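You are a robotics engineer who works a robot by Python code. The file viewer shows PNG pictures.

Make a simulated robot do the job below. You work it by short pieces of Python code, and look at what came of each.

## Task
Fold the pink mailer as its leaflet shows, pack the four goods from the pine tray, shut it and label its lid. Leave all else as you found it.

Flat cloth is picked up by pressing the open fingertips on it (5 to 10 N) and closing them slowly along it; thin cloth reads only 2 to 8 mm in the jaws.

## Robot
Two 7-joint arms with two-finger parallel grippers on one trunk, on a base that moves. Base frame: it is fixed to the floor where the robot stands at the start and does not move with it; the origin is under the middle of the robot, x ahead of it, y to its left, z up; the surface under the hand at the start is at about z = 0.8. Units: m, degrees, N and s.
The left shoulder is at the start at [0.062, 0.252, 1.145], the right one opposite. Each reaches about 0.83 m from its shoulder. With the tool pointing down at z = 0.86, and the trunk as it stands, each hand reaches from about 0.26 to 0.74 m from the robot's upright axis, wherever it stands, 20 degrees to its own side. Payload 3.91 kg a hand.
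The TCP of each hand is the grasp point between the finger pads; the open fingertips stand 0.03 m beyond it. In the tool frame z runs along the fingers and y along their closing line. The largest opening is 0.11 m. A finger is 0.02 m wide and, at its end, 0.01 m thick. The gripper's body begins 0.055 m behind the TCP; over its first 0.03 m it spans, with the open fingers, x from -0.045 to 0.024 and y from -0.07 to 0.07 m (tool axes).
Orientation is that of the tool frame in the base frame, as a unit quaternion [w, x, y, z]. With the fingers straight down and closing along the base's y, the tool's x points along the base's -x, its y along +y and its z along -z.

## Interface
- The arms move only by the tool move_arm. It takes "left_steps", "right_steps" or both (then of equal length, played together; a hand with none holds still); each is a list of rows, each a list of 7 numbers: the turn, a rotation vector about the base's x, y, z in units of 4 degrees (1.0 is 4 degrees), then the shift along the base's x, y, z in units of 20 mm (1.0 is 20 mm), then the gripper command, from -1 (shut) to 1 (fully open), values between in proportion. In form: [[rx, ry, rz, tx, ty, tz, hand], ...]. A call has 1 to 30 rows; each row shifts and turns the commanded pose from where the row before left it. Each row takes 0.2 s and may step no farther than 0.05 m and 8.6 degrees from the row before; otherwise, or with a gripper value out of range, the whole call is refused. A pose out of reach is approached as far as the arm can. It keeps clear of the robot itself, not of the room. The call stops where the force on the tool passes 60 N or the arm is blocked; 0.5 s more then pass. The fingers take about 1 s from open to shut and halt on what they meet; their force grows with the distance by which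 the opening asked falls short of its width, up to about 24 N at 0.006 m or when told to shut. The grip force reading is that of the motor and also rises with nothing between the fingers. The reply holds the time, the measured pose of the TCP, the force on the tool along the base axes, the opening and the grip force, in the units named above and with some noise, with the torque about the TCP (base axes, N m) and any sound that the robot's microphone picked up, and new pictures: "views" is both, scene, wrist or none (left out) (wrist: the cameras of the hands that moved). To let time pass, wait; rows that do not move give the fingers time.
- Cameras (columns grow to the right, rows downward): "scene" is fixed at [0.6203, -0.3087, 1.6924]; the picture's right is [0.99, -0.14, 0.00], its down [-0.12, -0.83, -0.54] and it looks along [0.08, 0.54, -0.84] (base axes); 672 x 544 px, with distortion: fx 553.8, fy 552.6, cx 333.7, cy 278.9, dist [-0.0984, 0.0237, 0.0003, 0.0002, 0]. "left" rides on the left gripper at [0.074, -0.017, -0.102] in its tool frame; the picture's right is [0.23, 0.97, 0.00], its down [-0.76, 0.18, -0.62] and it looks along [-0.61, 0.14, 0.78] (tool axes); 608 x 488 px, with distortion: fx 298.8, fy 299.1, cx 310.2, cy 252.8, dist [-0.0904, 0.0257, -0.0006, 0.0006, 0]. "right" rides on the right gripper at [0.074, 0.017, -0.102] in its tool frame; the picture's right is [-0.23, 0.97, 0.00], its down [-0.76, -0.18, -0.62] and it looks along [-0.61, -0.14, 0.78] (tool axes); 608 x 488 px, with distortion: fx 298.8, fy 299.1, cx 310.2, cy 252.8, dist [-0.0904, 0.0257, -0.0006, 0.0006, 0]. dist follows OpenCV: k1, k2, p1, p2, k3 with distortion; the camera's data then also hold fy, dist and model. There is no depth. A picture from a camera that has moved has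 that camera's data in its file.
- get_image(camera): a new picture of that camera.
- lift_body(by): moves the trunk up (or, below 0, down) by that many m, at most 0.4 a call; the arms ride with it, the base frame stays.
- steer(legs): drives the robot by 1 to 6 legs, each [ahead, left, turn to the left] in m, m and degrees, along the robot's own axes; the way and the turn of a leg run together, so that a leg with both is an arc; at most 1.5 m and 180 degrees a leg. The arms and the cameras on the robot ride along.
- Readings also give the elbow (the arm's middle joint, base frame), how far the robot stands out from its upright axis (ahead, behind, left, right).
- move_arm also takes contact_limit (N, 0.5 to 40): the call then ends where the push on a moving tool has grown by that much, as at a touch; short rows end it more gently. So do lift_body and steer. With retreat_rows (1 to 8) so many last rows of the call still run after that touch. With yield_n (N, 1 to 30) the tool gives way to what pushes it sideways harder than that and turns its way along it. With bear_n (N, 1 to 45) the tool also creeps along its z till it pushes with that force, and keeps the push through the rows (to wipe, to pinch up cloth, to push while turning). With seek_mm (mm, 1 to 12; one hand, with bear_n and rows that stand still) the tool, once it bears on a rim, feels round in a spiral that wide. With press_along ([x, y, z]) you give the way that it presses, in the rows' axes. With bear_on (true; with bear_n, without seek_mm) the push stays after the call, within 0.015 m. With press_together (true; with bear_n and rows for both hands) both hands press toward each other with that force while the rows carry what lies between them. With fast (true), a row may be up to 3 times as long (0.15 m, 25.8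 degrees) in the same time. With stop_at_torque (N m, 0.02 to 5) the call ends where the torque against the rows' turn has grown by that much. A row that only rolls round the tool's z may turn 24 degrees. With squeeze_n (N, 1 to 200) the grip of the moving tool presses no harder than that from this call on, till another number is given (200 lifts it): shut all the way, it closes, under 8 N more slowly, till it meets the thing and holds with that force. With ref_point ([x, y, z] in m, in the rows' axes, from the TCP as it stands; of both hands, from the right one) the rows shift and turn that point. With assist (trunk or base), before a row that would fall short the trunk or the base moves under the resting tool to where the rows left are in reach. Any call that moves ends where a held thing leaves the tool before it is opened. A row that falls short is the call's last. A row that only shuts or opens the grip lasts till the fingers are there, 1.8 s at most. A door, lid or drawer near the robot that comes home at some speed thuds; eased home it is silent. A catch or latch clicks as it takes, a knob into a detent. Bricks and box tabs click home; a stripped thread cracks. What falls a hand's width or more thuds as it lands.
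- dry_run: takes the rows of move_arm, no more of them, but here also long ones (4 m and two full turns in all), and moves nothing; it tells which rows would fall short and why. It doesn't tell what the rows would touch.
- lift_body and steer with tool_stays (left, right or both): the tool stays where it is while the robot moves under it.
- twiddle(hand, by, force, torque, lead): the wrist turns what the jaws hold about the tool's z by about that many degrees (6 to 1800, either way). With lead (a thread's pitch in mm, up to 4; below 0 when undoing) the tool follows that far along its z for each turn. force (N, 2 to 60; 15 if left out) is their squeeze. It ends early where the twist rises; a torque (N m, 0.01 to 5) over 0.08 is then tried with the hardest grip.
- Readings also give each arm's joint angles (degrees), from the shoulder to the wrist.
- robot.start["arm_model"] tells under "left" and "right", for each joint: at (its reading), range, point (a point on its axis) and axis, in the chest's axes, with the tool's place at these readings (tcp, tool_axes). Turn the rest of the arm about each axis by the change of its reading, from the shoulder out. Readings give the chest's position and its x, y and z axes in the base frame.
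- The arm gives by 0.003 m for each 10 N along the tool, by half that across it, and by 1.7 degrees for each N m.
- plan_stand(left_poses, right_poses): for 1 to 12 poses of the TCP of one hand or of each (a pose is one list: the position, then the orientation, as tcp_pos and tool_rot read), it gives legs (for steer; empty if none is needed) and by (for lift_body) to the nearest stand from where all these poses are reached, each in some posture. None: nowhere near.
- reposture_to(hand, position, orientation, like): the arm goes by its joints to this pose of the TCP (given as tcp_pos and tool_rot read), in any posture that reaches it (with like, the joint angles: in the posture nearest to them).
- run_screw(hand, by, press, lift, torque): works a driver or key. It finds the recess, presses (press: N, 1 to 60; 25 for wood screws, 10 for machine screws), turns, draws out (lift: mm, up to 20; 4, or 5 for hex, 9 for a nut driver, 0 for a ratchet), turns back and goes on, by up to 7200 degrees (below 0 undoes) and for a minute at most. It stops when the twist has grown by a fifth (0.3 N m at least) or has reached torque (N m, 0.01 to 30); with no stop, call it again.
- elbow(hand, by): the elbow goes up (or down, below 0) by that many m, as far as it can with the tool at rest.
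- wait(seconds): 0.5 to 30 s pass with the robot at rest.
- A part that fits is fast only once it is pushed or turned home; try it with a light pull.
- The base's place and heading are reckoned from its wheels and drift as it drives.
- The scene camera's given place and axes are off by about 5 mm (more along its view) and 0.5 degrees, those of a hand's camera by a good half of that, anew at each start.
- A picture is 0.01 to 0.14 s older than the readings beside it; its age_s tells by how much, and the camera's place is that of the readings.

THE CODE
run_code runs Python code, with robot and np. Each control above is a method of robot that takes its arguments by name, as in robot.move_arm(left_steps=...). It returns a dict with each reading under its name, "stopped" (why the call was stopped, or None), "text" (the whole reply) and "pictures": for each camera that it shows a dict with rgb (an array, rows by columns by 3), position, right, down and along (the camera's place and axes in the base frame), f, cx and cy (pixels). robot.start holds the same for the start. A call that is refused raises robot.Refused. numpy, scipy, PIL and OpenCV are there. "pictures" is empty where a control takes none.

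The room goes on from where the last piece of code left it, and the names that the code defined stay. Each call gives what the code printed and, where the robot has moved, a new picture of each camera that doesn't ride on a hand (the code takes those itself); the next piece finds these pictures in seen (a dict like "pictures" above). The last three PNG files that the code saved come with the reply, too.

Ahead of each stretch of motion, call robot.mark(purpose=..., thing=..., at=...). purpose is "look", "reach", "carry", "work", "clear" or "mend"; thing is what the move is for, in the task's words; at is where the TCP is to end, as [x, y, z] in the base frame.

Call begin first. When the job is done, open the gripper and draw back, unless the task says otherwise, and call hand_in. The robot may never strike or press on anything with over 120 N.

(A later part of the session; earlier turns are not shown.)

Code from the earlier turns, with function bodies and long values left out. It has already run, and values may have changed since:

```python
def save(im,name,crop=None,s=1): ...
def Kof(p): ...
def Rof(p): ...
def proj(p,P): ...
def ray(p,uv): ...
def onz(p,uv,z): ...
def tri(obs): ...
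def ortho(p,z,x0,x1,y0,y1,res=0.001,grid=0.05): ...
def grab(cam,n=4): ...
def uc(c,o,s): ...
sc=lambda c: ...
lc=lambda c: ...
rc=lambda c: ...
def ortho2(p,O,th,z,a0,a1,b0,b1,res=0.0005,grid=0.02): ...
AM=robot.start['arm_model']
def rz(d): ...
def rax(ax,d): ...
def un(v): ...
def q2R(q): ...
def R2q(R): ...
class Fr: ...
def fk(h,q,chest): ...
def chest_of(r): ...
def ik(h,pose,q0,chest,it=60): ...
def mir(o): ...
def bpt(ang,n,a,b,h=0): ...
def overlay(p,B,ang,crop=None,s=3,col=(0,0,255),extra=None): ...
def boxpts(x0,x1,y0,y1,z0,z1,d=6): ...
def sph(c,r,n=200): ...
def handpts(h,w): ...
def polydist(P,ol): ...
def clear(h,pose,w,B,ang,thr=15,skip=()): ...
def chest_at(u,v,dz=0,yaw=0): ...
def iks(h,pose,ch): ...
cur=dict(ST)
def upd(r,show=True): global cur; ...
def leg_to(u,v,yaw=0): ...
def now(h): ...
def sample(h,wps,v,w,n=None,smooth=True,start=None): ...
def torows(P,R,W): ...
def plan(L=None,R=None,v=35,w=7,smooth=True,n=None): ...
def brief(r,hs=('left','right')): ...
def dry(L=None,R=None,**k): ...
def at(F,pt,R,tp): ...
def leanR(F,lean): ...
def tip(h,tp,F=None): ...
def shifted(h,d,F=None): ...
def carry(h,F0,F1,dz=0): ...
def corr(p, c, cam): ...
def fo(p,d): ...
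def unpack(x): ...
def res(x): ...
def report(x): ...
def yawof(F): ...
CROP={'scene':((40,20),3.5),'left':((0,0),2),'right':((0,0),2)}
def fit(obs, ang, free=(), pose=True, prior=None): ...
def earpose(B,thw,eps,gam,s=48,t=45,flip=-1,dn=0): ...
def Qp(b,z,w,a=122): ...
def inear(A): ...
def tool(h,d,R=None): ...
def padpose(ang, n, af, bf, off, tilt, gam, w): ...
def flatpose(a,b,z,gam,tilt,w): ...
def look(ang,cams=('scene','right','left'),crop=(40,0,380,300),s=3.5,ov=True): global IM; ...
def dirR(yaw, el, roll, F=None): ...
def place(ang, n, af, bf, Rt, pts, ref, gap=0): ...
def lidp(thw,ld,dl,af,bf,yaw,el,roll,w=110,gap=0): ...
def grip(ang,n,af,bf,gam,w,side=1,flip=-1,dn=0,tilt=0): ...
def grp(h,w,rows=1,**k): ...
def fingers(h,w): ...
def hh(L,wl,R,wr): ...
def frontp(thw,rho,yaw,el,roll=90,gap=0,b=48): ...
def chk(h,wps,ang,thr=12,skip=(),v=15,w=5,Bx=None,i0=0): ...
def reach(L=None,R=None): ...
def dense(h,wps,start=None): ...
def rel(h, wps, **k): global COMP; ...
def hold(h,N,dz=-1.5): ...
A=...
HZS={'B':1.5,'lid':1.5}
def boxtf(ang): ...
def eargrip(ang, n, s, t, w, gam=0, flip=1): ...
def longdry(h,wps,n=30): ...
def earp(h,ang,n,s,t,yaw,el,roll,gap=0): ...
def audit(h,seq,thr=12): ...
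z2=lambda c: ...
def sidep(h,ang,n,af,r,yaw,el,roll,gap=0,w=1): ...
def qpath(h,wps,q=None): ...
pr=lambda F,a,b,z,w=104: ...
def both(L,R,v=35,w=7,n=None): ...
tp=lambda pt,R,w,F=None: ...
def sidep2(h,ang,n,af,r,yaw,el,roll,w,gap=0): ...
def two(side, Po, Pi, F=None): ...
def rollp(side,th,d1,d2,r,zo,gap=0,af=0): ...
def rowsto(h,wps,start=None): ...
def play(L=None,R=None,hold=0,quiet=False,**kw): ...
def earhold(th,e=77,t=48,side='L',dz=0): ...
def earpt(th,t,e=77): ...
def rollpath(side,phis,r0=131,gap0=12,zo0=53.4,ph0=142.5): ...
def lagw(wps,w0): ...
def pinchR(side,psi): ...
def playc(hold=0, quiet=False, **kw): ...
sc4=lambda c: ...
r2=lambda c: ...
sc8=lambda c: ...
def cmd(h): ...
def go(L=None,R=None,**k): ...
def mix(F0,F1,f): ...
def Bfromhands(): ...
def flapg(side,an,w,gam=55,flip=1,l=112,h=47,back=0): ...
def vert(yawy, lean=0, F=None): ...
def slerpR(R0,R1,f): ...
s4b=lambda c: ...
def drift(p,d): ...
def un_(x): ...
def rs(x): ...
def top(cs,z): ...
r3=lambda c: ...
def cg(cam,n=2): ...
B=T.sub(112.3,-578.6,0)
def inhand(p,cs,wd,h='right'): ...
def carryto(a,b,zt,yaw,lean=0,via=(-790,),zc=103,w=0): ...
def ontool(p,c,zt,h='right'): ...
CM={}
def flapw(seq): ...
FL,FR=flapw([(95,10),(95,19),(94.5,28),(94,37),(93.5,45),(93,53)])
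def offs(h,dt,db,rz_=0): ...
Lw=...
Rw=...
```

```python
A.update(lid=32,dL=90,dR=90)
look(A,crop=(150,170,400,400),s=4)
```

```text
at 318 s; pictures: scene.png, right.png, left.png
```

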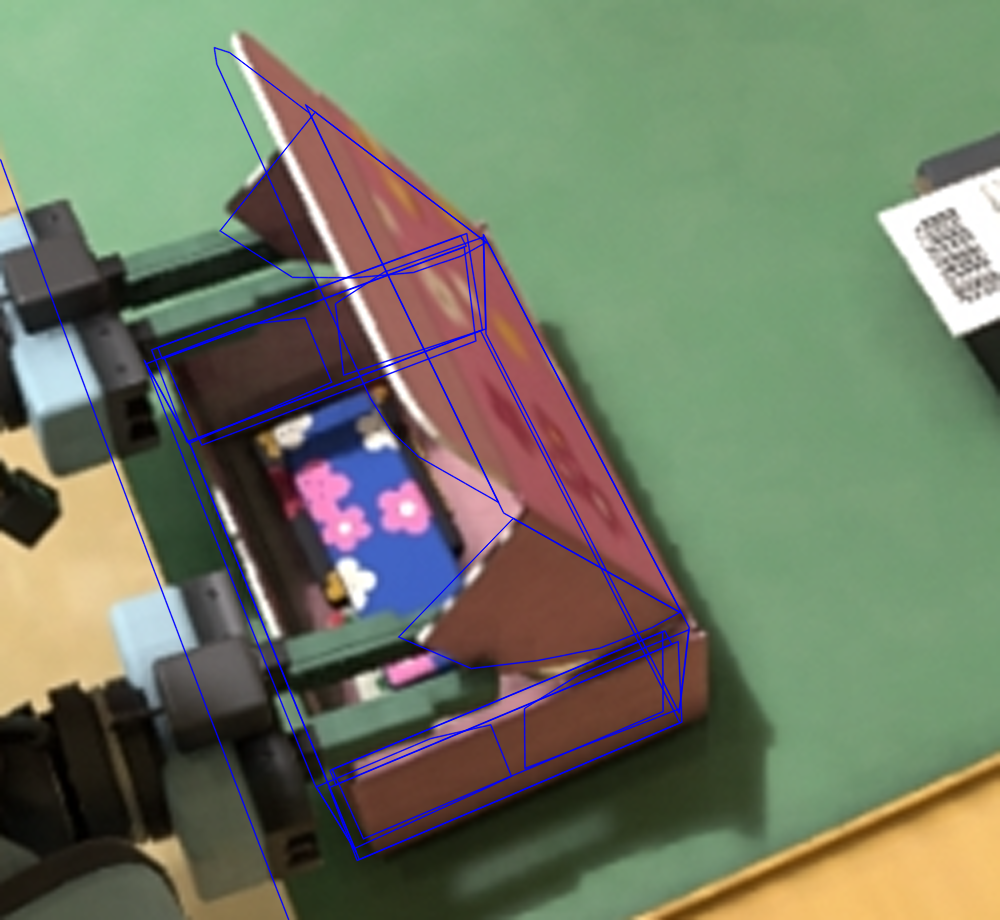

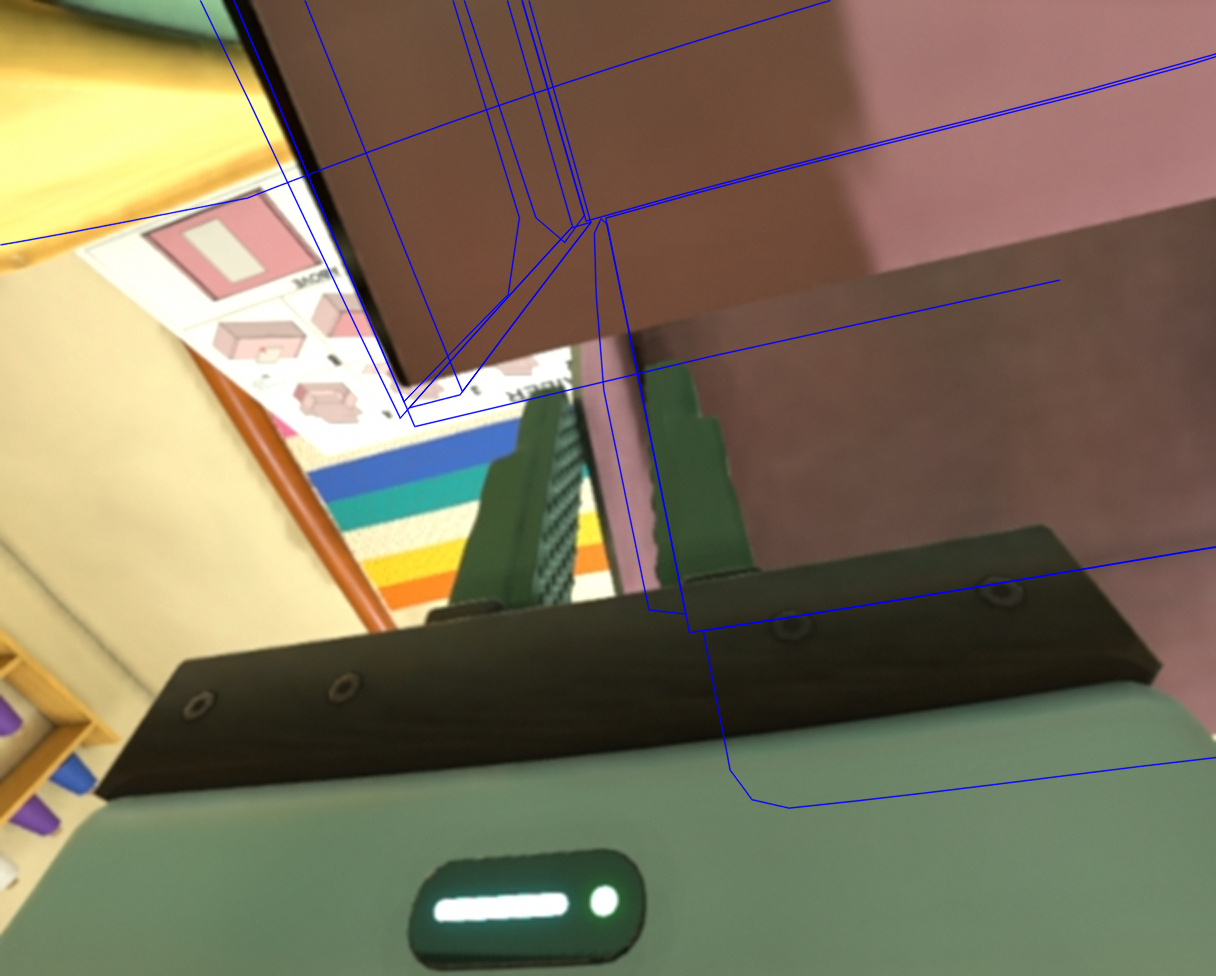

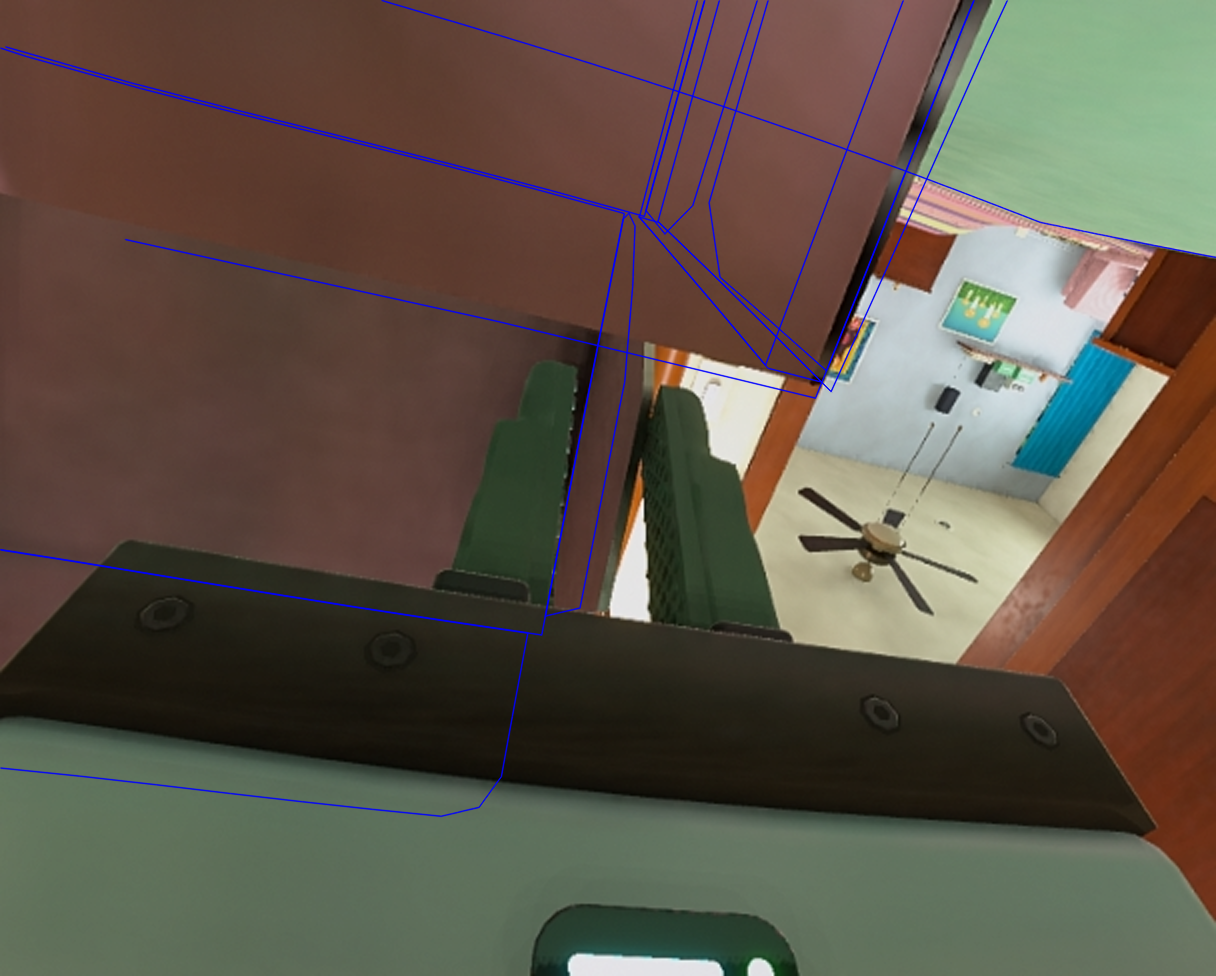

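```python
obs=[('scene','tuck',(365.9,96.1,0),(237,38)),('scene','lid',(299.2,106.9,-1.5),(322,96)),('scene','lid',(299.2,-106.9,0),(521,512)),('scene','dL',(270.8,175.6,0),(226,207)),('scene','dR',(270.8,-175.6,0),(421,642)),
('scene','oR',(76.5,-195.2,-1.5),(707,634)),('scene','oR',(76.5,-117.7,-1.5),(706,711)),('scene','oR',(-76.5,-117.7,-1.5),(374,848)),('scene','B',(152,113.8,0),(483,229)),('scene','B',(152,-113.8,0),(698,624)),
('right','F',(-153,-113.8,-1.5),(408,386)),('left','F',(-153,113.8,-1.5),(817,383)),('left','dL',(270.8,175.6,0),(603,612))]
B2,A2=fit(obs,{**A,'lid':28,'dL':85,'dR':85},('B','lid','dL','dR','F'))
for cam in ('scene','left','right'): save(overlay(IM[cam],B2,A2,(150,170,400,400) if cam=='scene' else None,4 if cam=='scene' else 2),cam+'.png')
for s_,sb in (('L',1),('R',-1)):
    print([bpt(A2,'d'+s_,152+l,sb*(106.9+h),-1.5).round(1).tolist() for l,h in ((5,12.8),(16.7,33.4),(39.3,52),(65.8,68.7))])
print(tip('left',(0,9,30),B2),tip('right',(0,-9,30),B2))
```

```text
pose [ 123.7 -578.7    0.3] {'B': np.float64(91.8), 'lid': np.float64(23.7), 'dL': np.float64(83.9), 'dR': np.float64(83.5), 'F': np.float64(79.0)} res [-1.1 -1.1  0.1 -0.9  0.3 -3.3 -0.7  0.6 -0.4  0.2 -0.6 -0.5  0.3  0.8  3.6  1.7  1.5  0.9 -0.8 -0.3  0.2  3.9 -0.2 -0.2  0.2 -0.7]
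[[61.1, 109.8, 79.2], [37.6, 112.0, 80.9], [11.2, 114.0, 93.4], [-15.2, 115.7, 110.2]]
[[61.1, -109.9, 79.2], [37.6, -112.2, 81.0], [11.2, -114.3, 93.4], [-15.2, -116.2, 110.2]]
[-13.622 115.981 115.848] [ -13.171 -113.849  116.372]
at 318 s; pictures: scene.png, left.png, right.png
```

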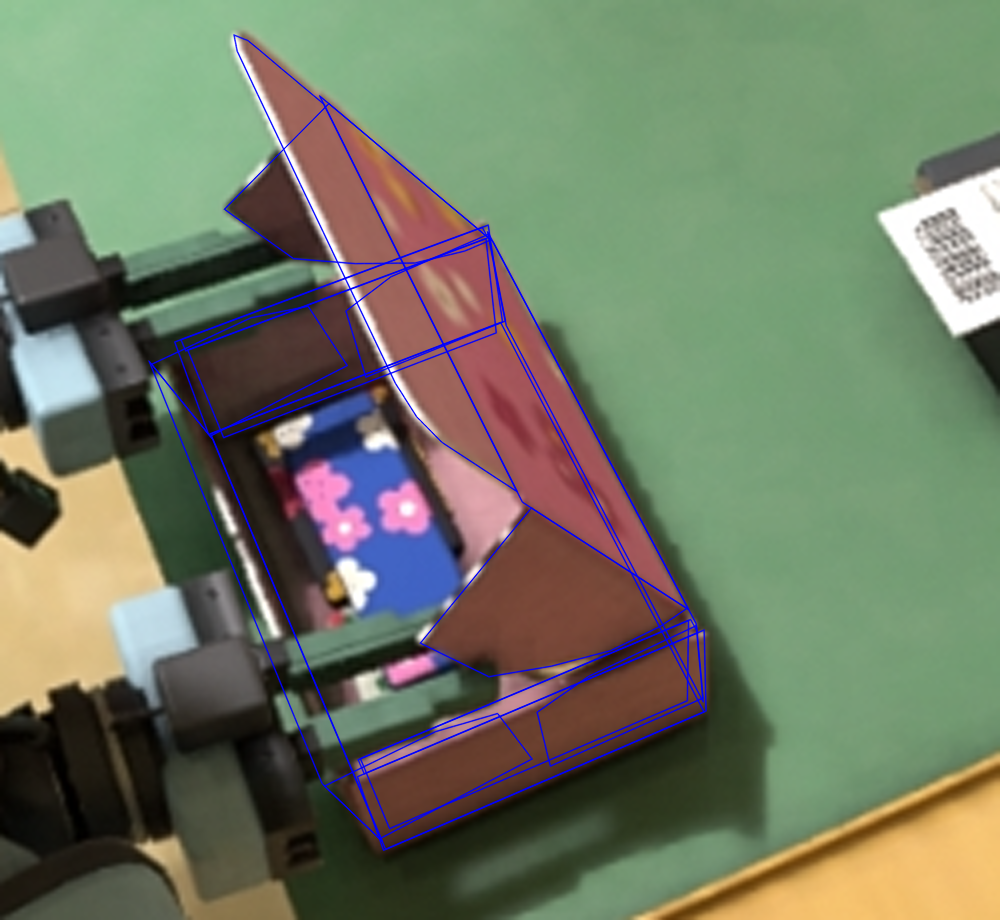

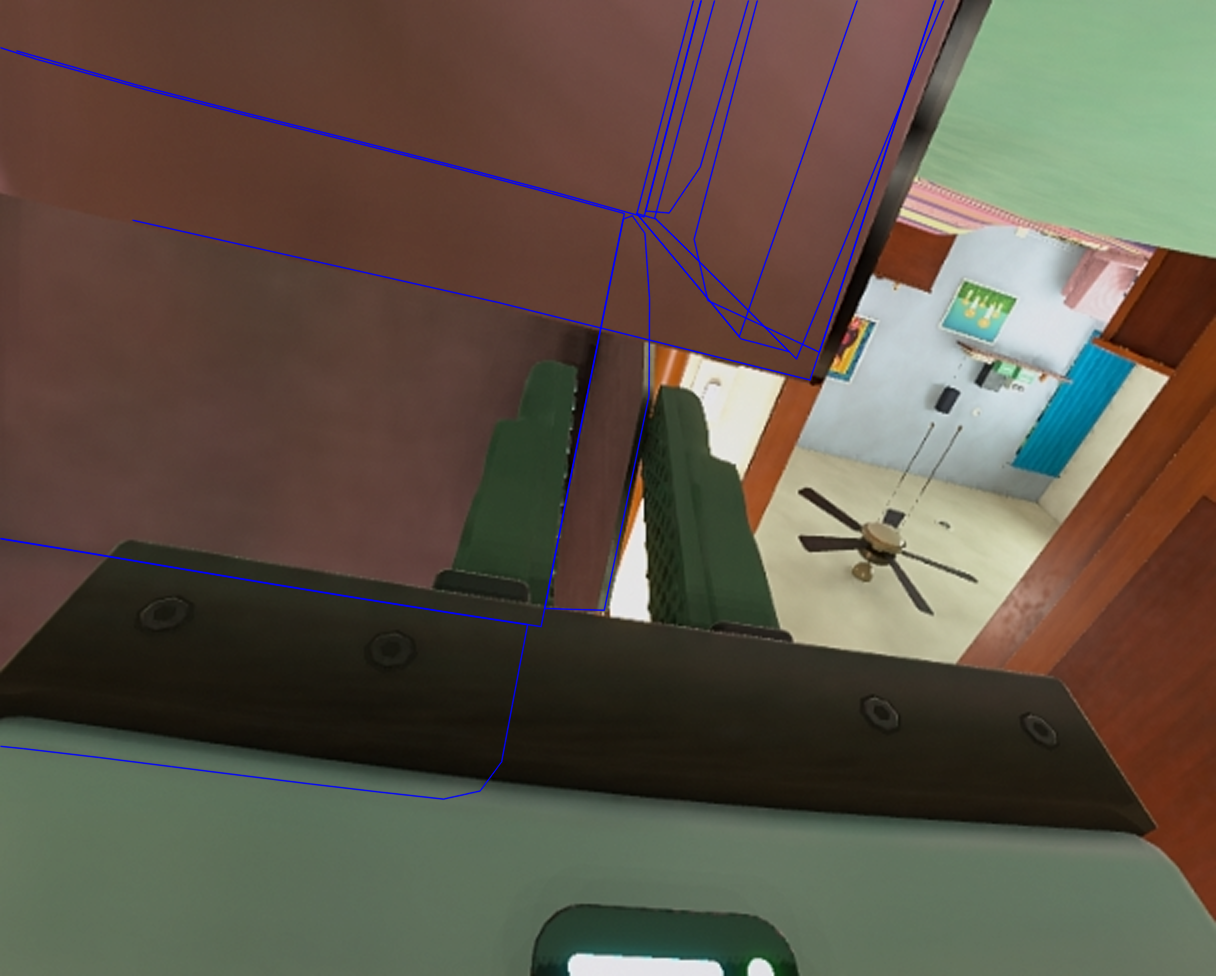

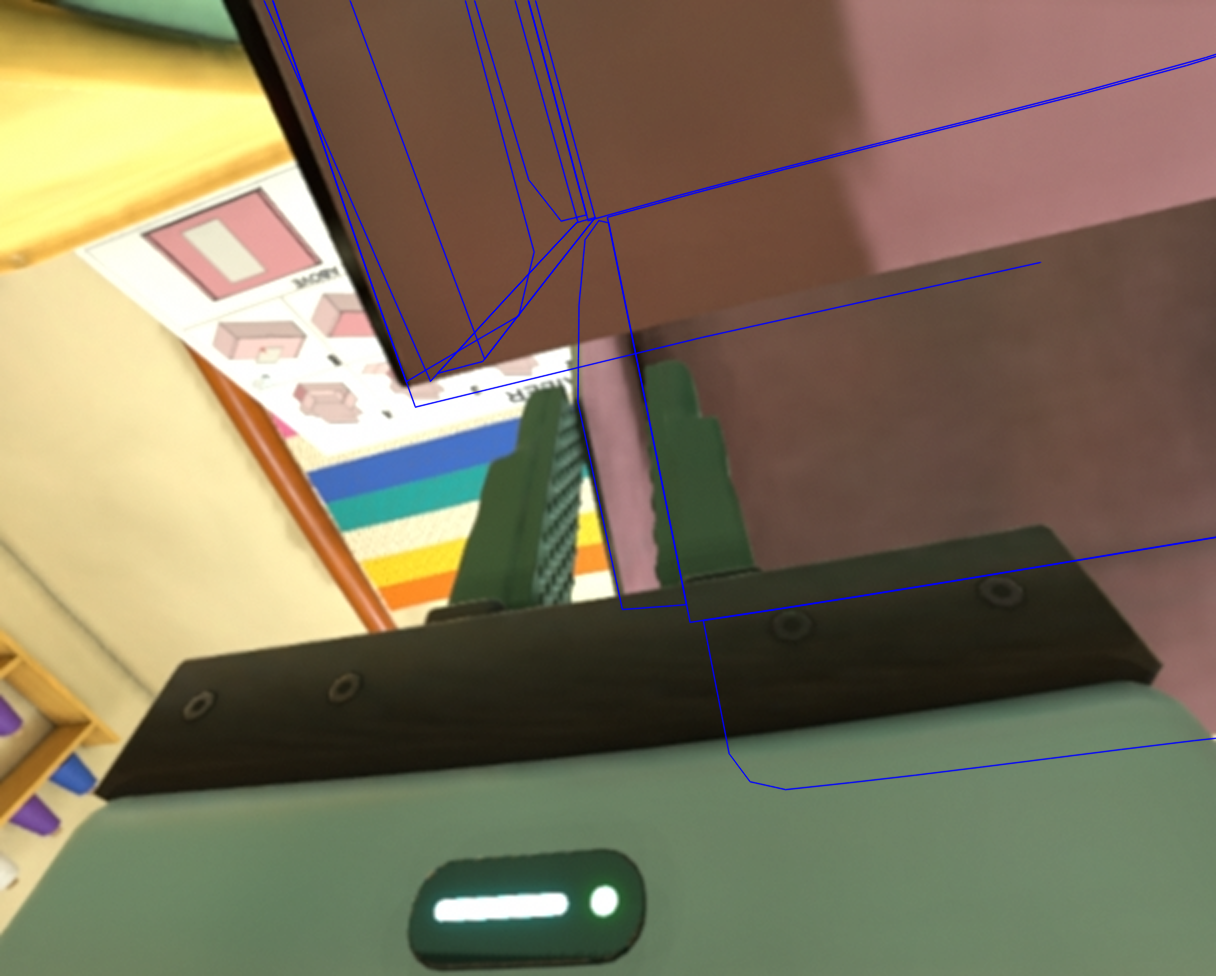

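```python
import inspect
B_old=B
look(A2,crop=(150,170,400,400),s=4,ov=False)
brief({**cur,'stopped':None,'text':''})
```

```text
t=317.9 stop=None
 l T[  80.1 -472.7  119.9] B[-32.2 105.9 119.9] F[0.5 0.6 0.4] Tq[0.02 0.02 0.04] w=18.6 g=0.1 q=[  89   43 -106  130  -30  -95  105]
 r T[  81.6 -682.6  120.1] B[ -30.7 -104.   120.1] F[ 0.4 -1.8 -0.2] Tq[ 0.04 -0.02  0.01] w=18.5 g=0.4 q=[  89   20 -105  118  -25 -105  102]
at 318 s; pictures: scene.png, right.png, left.png
```

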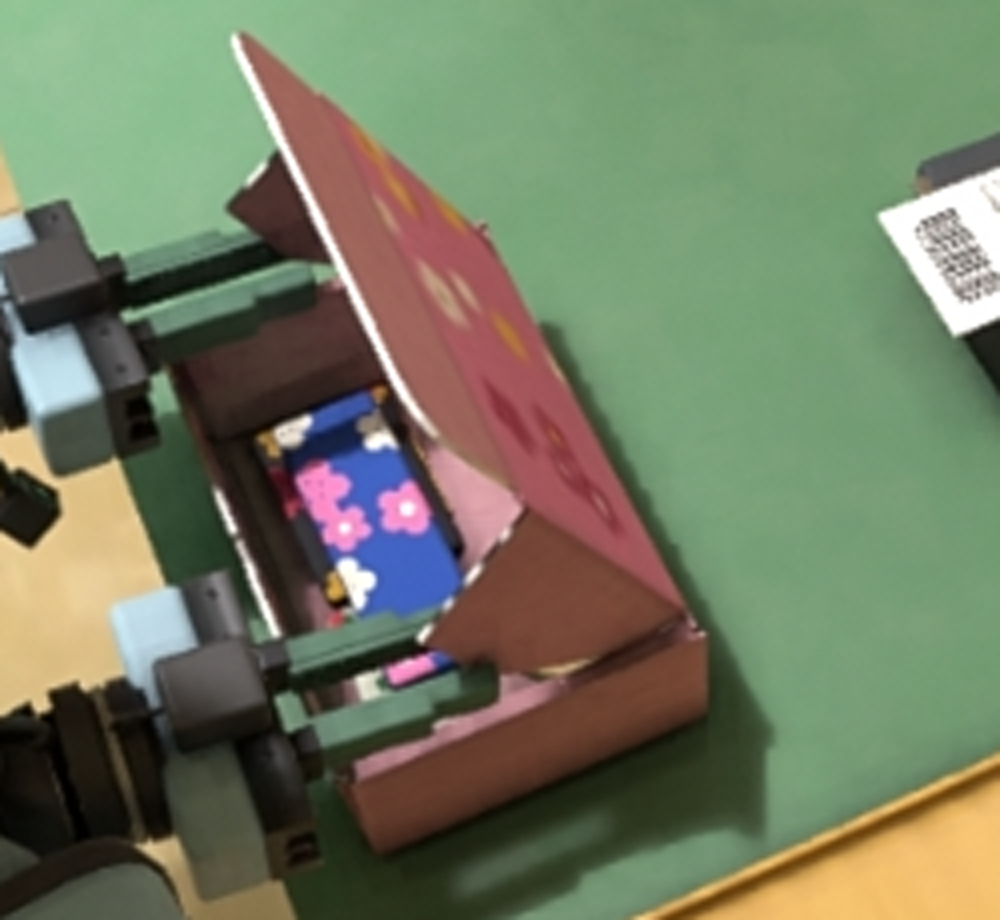

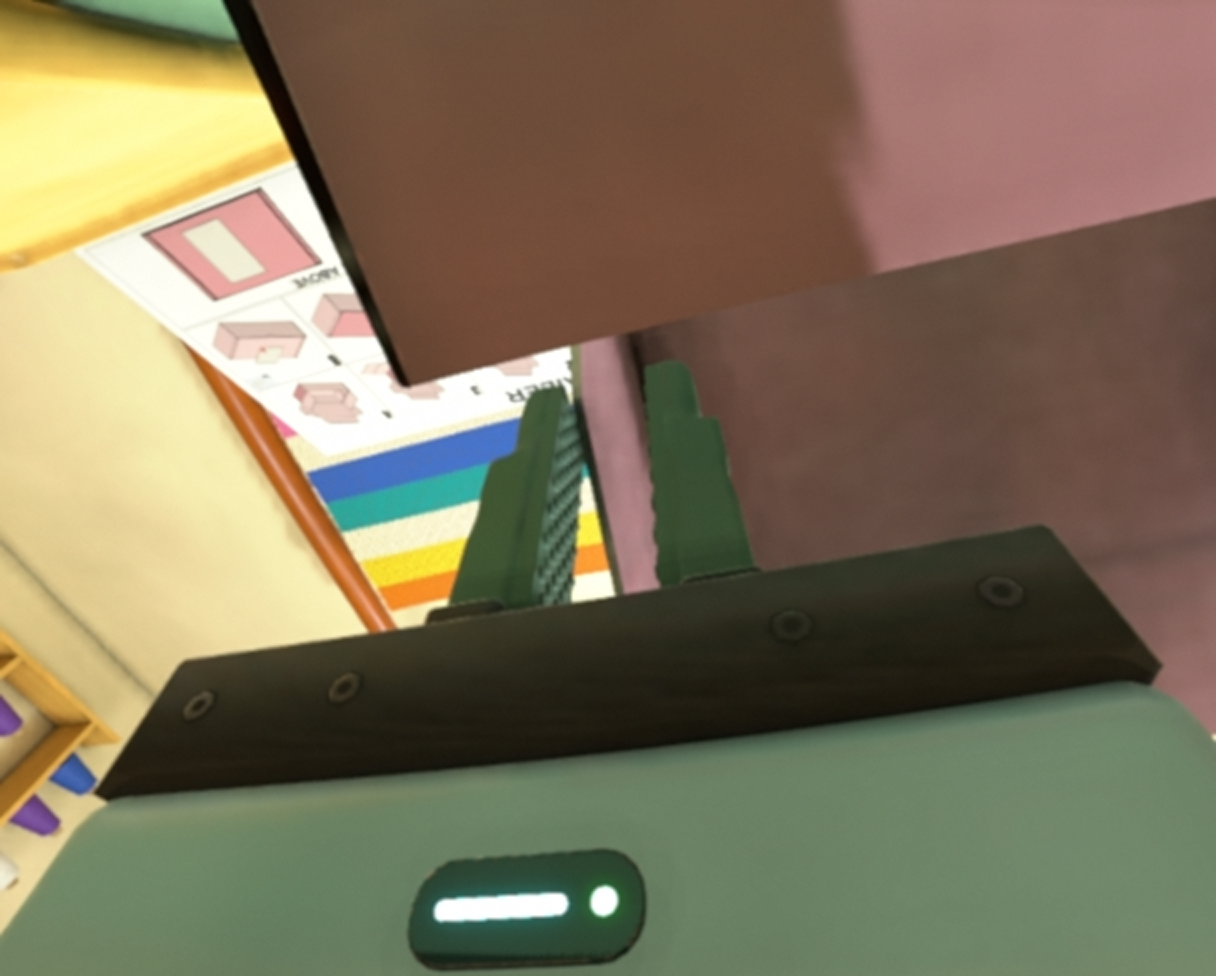

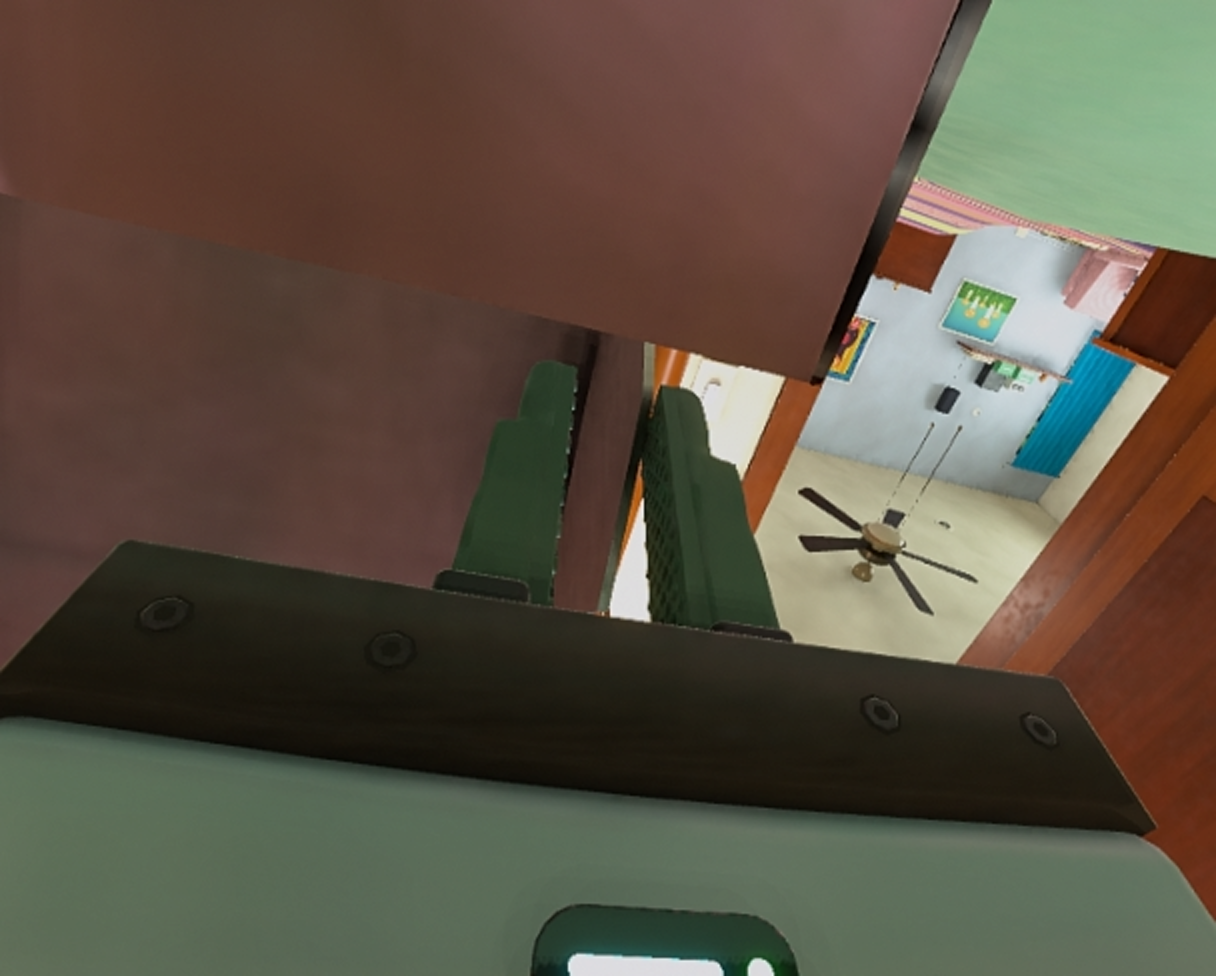

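```python
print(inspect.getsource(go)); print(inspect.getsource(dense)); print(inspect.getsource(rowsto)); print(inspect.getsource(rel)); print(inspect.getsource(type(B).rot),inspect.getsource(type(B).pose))
r=upd(robot.wait(seconds=1.0),False);brief(r)
p=cg('scene',4)
save(p,'scene.png',(230,280,340,370),10)
a=overlay(p,B2,A2,(150,170,400,400),4)
save(a,'right.png')
save(p,'left.png')
```

```text
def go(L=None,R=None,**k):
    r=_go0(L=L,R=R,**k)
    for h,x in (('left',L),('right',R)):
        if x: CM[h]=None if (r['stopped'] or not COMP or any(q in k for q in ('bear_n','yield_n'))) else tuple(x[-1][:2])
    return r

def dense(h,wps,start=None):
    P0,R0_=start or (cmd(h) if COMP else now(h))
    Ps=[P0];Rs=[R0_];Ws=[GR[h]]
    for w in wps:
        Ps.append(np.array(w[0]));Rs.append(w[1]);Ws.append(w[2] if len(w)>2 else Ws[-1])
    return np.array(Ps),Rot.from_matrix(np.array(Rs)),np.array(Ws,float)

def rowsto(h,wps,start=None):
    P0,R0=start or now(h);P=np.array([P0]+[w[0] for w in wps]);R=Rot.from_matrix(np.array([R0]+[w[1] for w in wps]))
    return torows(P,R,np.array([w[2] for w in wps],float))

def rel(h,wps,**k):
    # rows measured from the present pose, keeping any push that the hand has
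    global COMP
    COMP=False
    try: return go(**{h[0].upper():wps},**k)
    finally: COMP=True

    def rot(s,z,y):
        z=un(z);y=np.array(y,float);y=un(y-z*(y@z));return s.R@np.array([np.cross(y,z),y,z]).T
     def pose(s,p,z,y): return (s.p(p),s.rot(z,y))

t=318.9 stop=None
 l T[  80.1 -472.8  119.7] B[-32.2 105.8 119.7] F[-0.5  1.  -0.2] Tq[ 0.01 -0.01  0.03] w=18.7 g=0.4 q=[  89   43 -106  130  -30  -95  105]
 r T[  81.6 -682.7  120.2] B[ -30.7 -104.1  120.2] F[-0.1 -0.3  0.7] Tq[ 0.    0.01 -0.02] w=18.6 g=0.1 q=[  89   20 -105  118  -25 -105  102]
at 319 s; pictures: scene, scene.png, right.png, left.png
```

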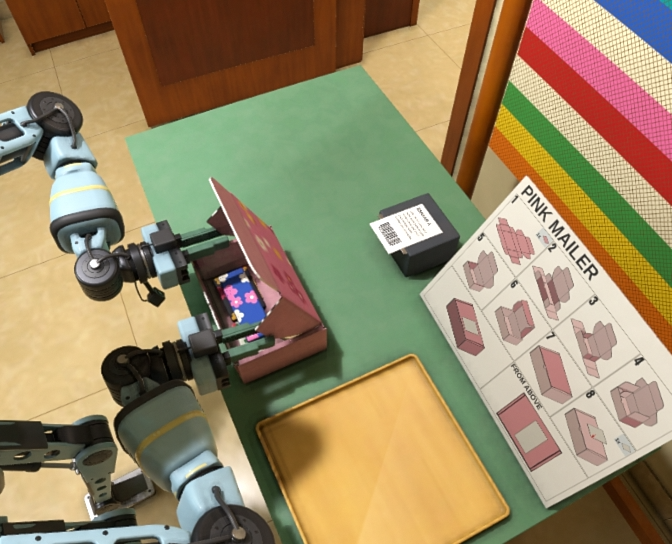

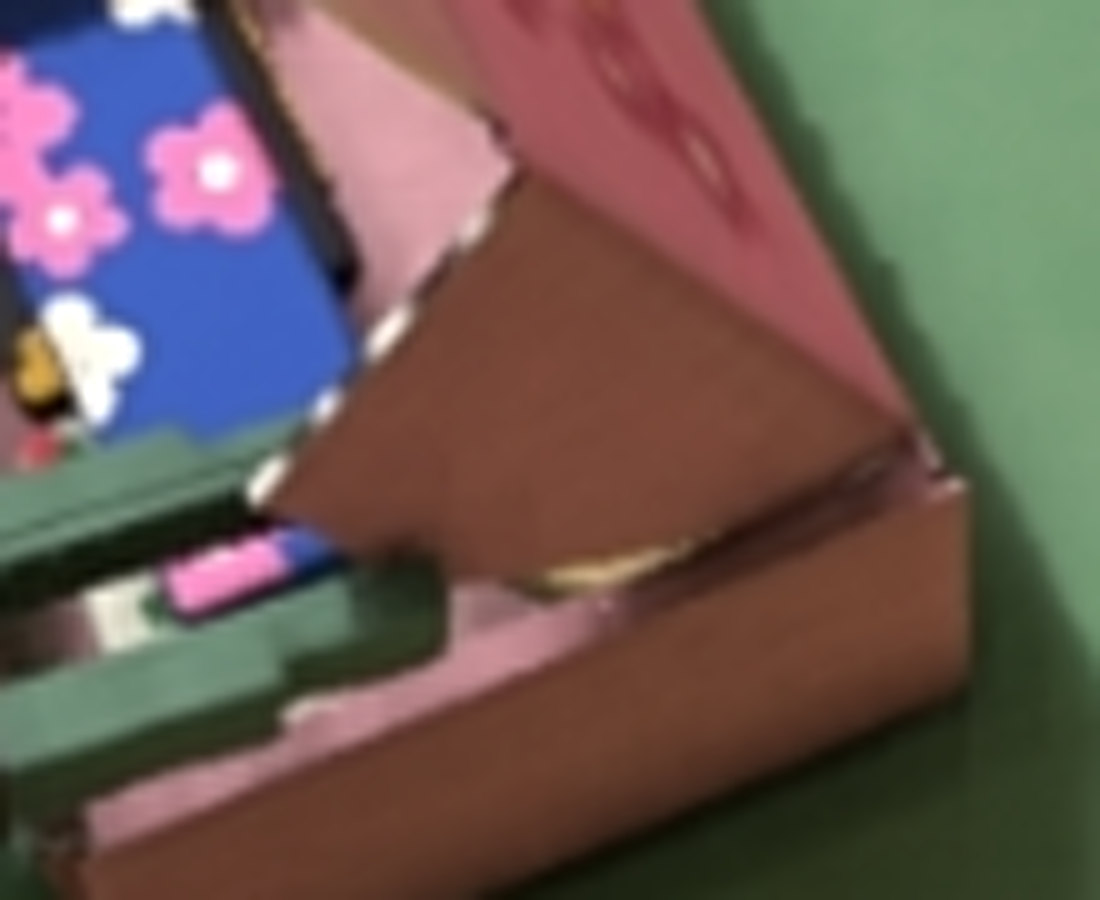

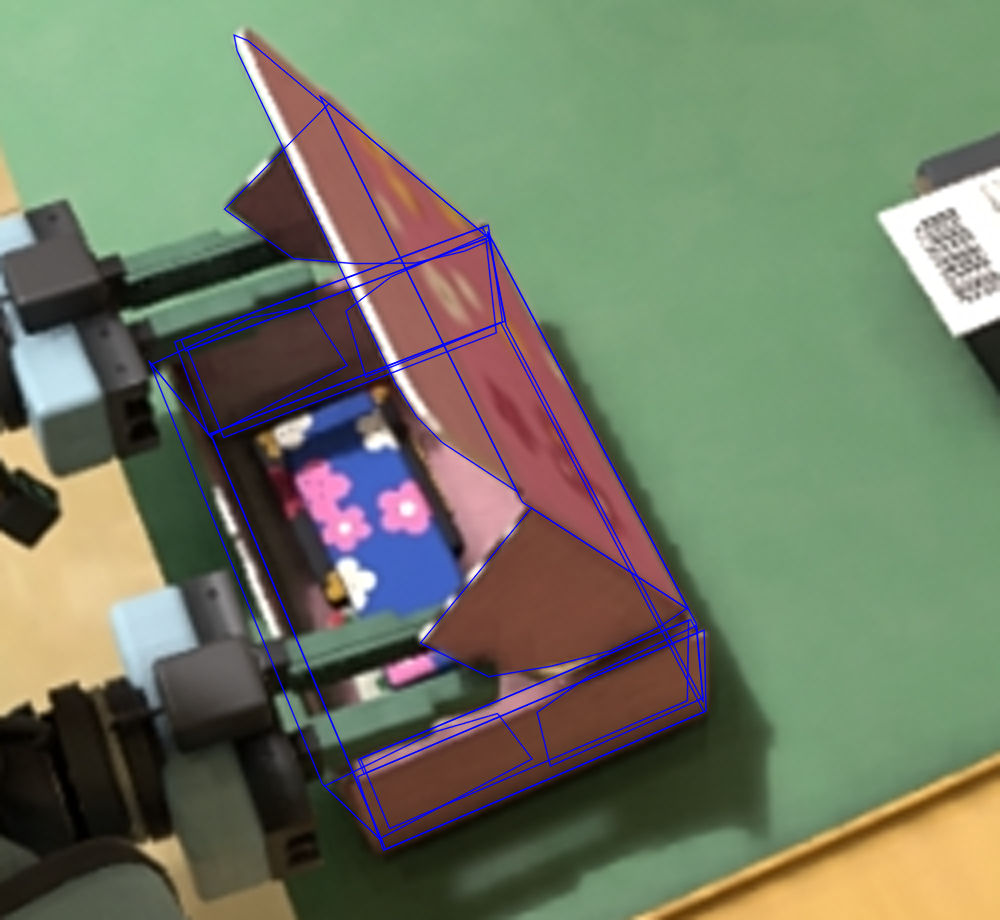

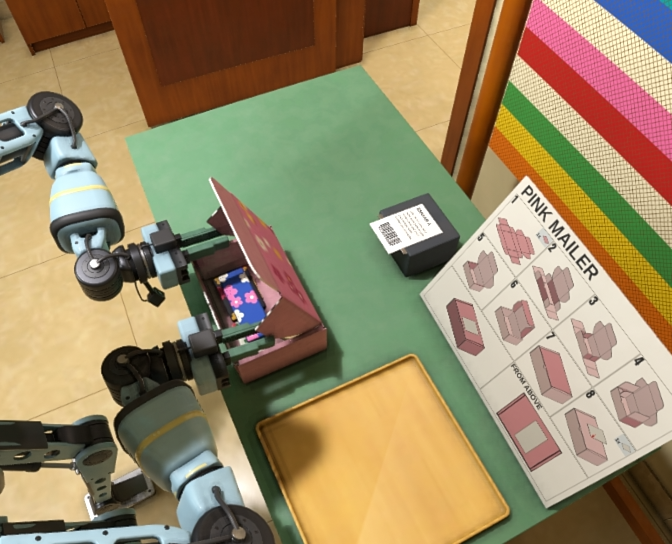

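```python
import copy
print(AM['left']['range'])
print(cur['text'])
IM={c:cg(c,4) for c in ('scene','left','right')}
CROP['scene']=((150,170),4)
for hz in ({'B':1.5,'lid':1.5},{}):
    HZS.clear();HZS.update(hz)
    obs=[('scene','tuck',(370.8,83.4,0),(238,40)),('scene','lid',(299.2,106.9,-1.5),(325,97)),('scene','dL',(270.8,175.6,0),(228,207)),('scene','dR',(270.8,-175.6,0),(423,641)),
     ('scene','dR',(292.3,-106.9,0),(526,507)),('scene','oR',(76.5,-117.7,-1.5),(707,712)),('scene','oR',(-76.5,-117.7,-1.5),(385,853)),('scene','oR',(76.5,-195.2,-1.5),(707,635)),('scene','oR',(-76.5,-195.2,-1.5),(352,785)),
     ('scene','B',(152.1,113.8,0),(484,228)),
     ('left','F',(-153,113.8,-1.5),(812,380)),('right','F',(-153,-113.8,-1.5),(410,384))]
    F_,a_=fit(obs,{**A,'lid':25},('B','lid','dL','dR','F'))
save(overlay(IM['scene'],F_,a_,(150,170,400,400),4),'scene.png')
save(overlay(IM['left'],F_,a_,None,2),'left.png');save(overlay(IM['right'],F_,a_,None,2),'right.png')
```

```text
[[-66.0, 170.0], [-23.0, 147.0], [-147.0, 147.0], [2.0, 144.0], [-164.0, 164.0], [-115.0, 115.0], [-172.0, 172.0]]
clock: 318.9
left_tcp_pos: [0.4878, 0.2881, 0.9197]
left_tool_rot: [0.655, -0.142, 0.736, 0.099]
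left_force: [-0.8, 0.8, -0.2]
left_mean force: [-0.63, 0.61, -0.12]
left_torque: [0.01, -0.01, 0.03]
left_opening: 0.0187
left_grip_force: 0.4
left_joint angles: [88.6, 42.9, -106.0, 130.0, -29.8, -94.6, 104.7]
left_elbow: [0.2198, 0.508, 1.0245]
right_tcp_pos: [0.5523, 0.0884, 0.9202]
right_tool_rot: [0.658, -0.087, 0.741, 0.102]
right_force: [0.0, -0.3, 0.7]
right_mean force: [0.38, -0.56, 0.25]
right_torque: [0.0, 0.01, -0.02]
right_opening: 0.0186
right_grip_force: 0.1
right_joint angles: [88.9, 19.5, -104.9, 118.2, -24.8, -105.1, 101.7]
right_elbow: [0.5081, -0.2313, 1.0007]
trunk travel left (down, up): [-0.411, 0.103]
robot x, y, heading: [0.079, -0.0137, 17.6]
stands out: [0.516, 0.286, 0.528, 0.399]
chest position: [0.1183, -0.0022, 1.1574]
chest axes: [[0.861, 0.269, -0.4317], [-0.2982, 0.9545, 0.0], [0.412, 0.1287, 0.902]]
pose [ 123.6 -578.7    0.2] {'B': np.float64(91.9), 'lid': np.float64(23.1), 'dL': np.float64(84.1), 'dR': np.float64(83.1), 'F': np.float64(79.8)} res [ 0.6  2.8 -0.3 -1.7 -1.2  0.2 -0.7  0.4  2.1 -0.2 -0.1  0.6 -0.3 -0.  -0.7 -0.8  2.  -1.8  1.   1.3 -0.1  0.2  0.5  4. ]
pose [ 123.4 -578.5    0.4] {'B': np.float64(90.7), 'lid': np.float64(24.2), 'dL': np.float64(82.9), 'dR': np.float64(83.9), 'F': np.float64(80.0)} res [ 1.   3.8 -0.1 -0.7 -1.3  0.2 -0.6  0.3  2.6  0.3 -0.2  0.3 -0.3 -0.1 -0.8 -1.1  2.  -1.9  0.7  1.9 -0.   0.4  0.7  3.9]
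at 319 s; pictures: scene.png, left.png, right.png
```

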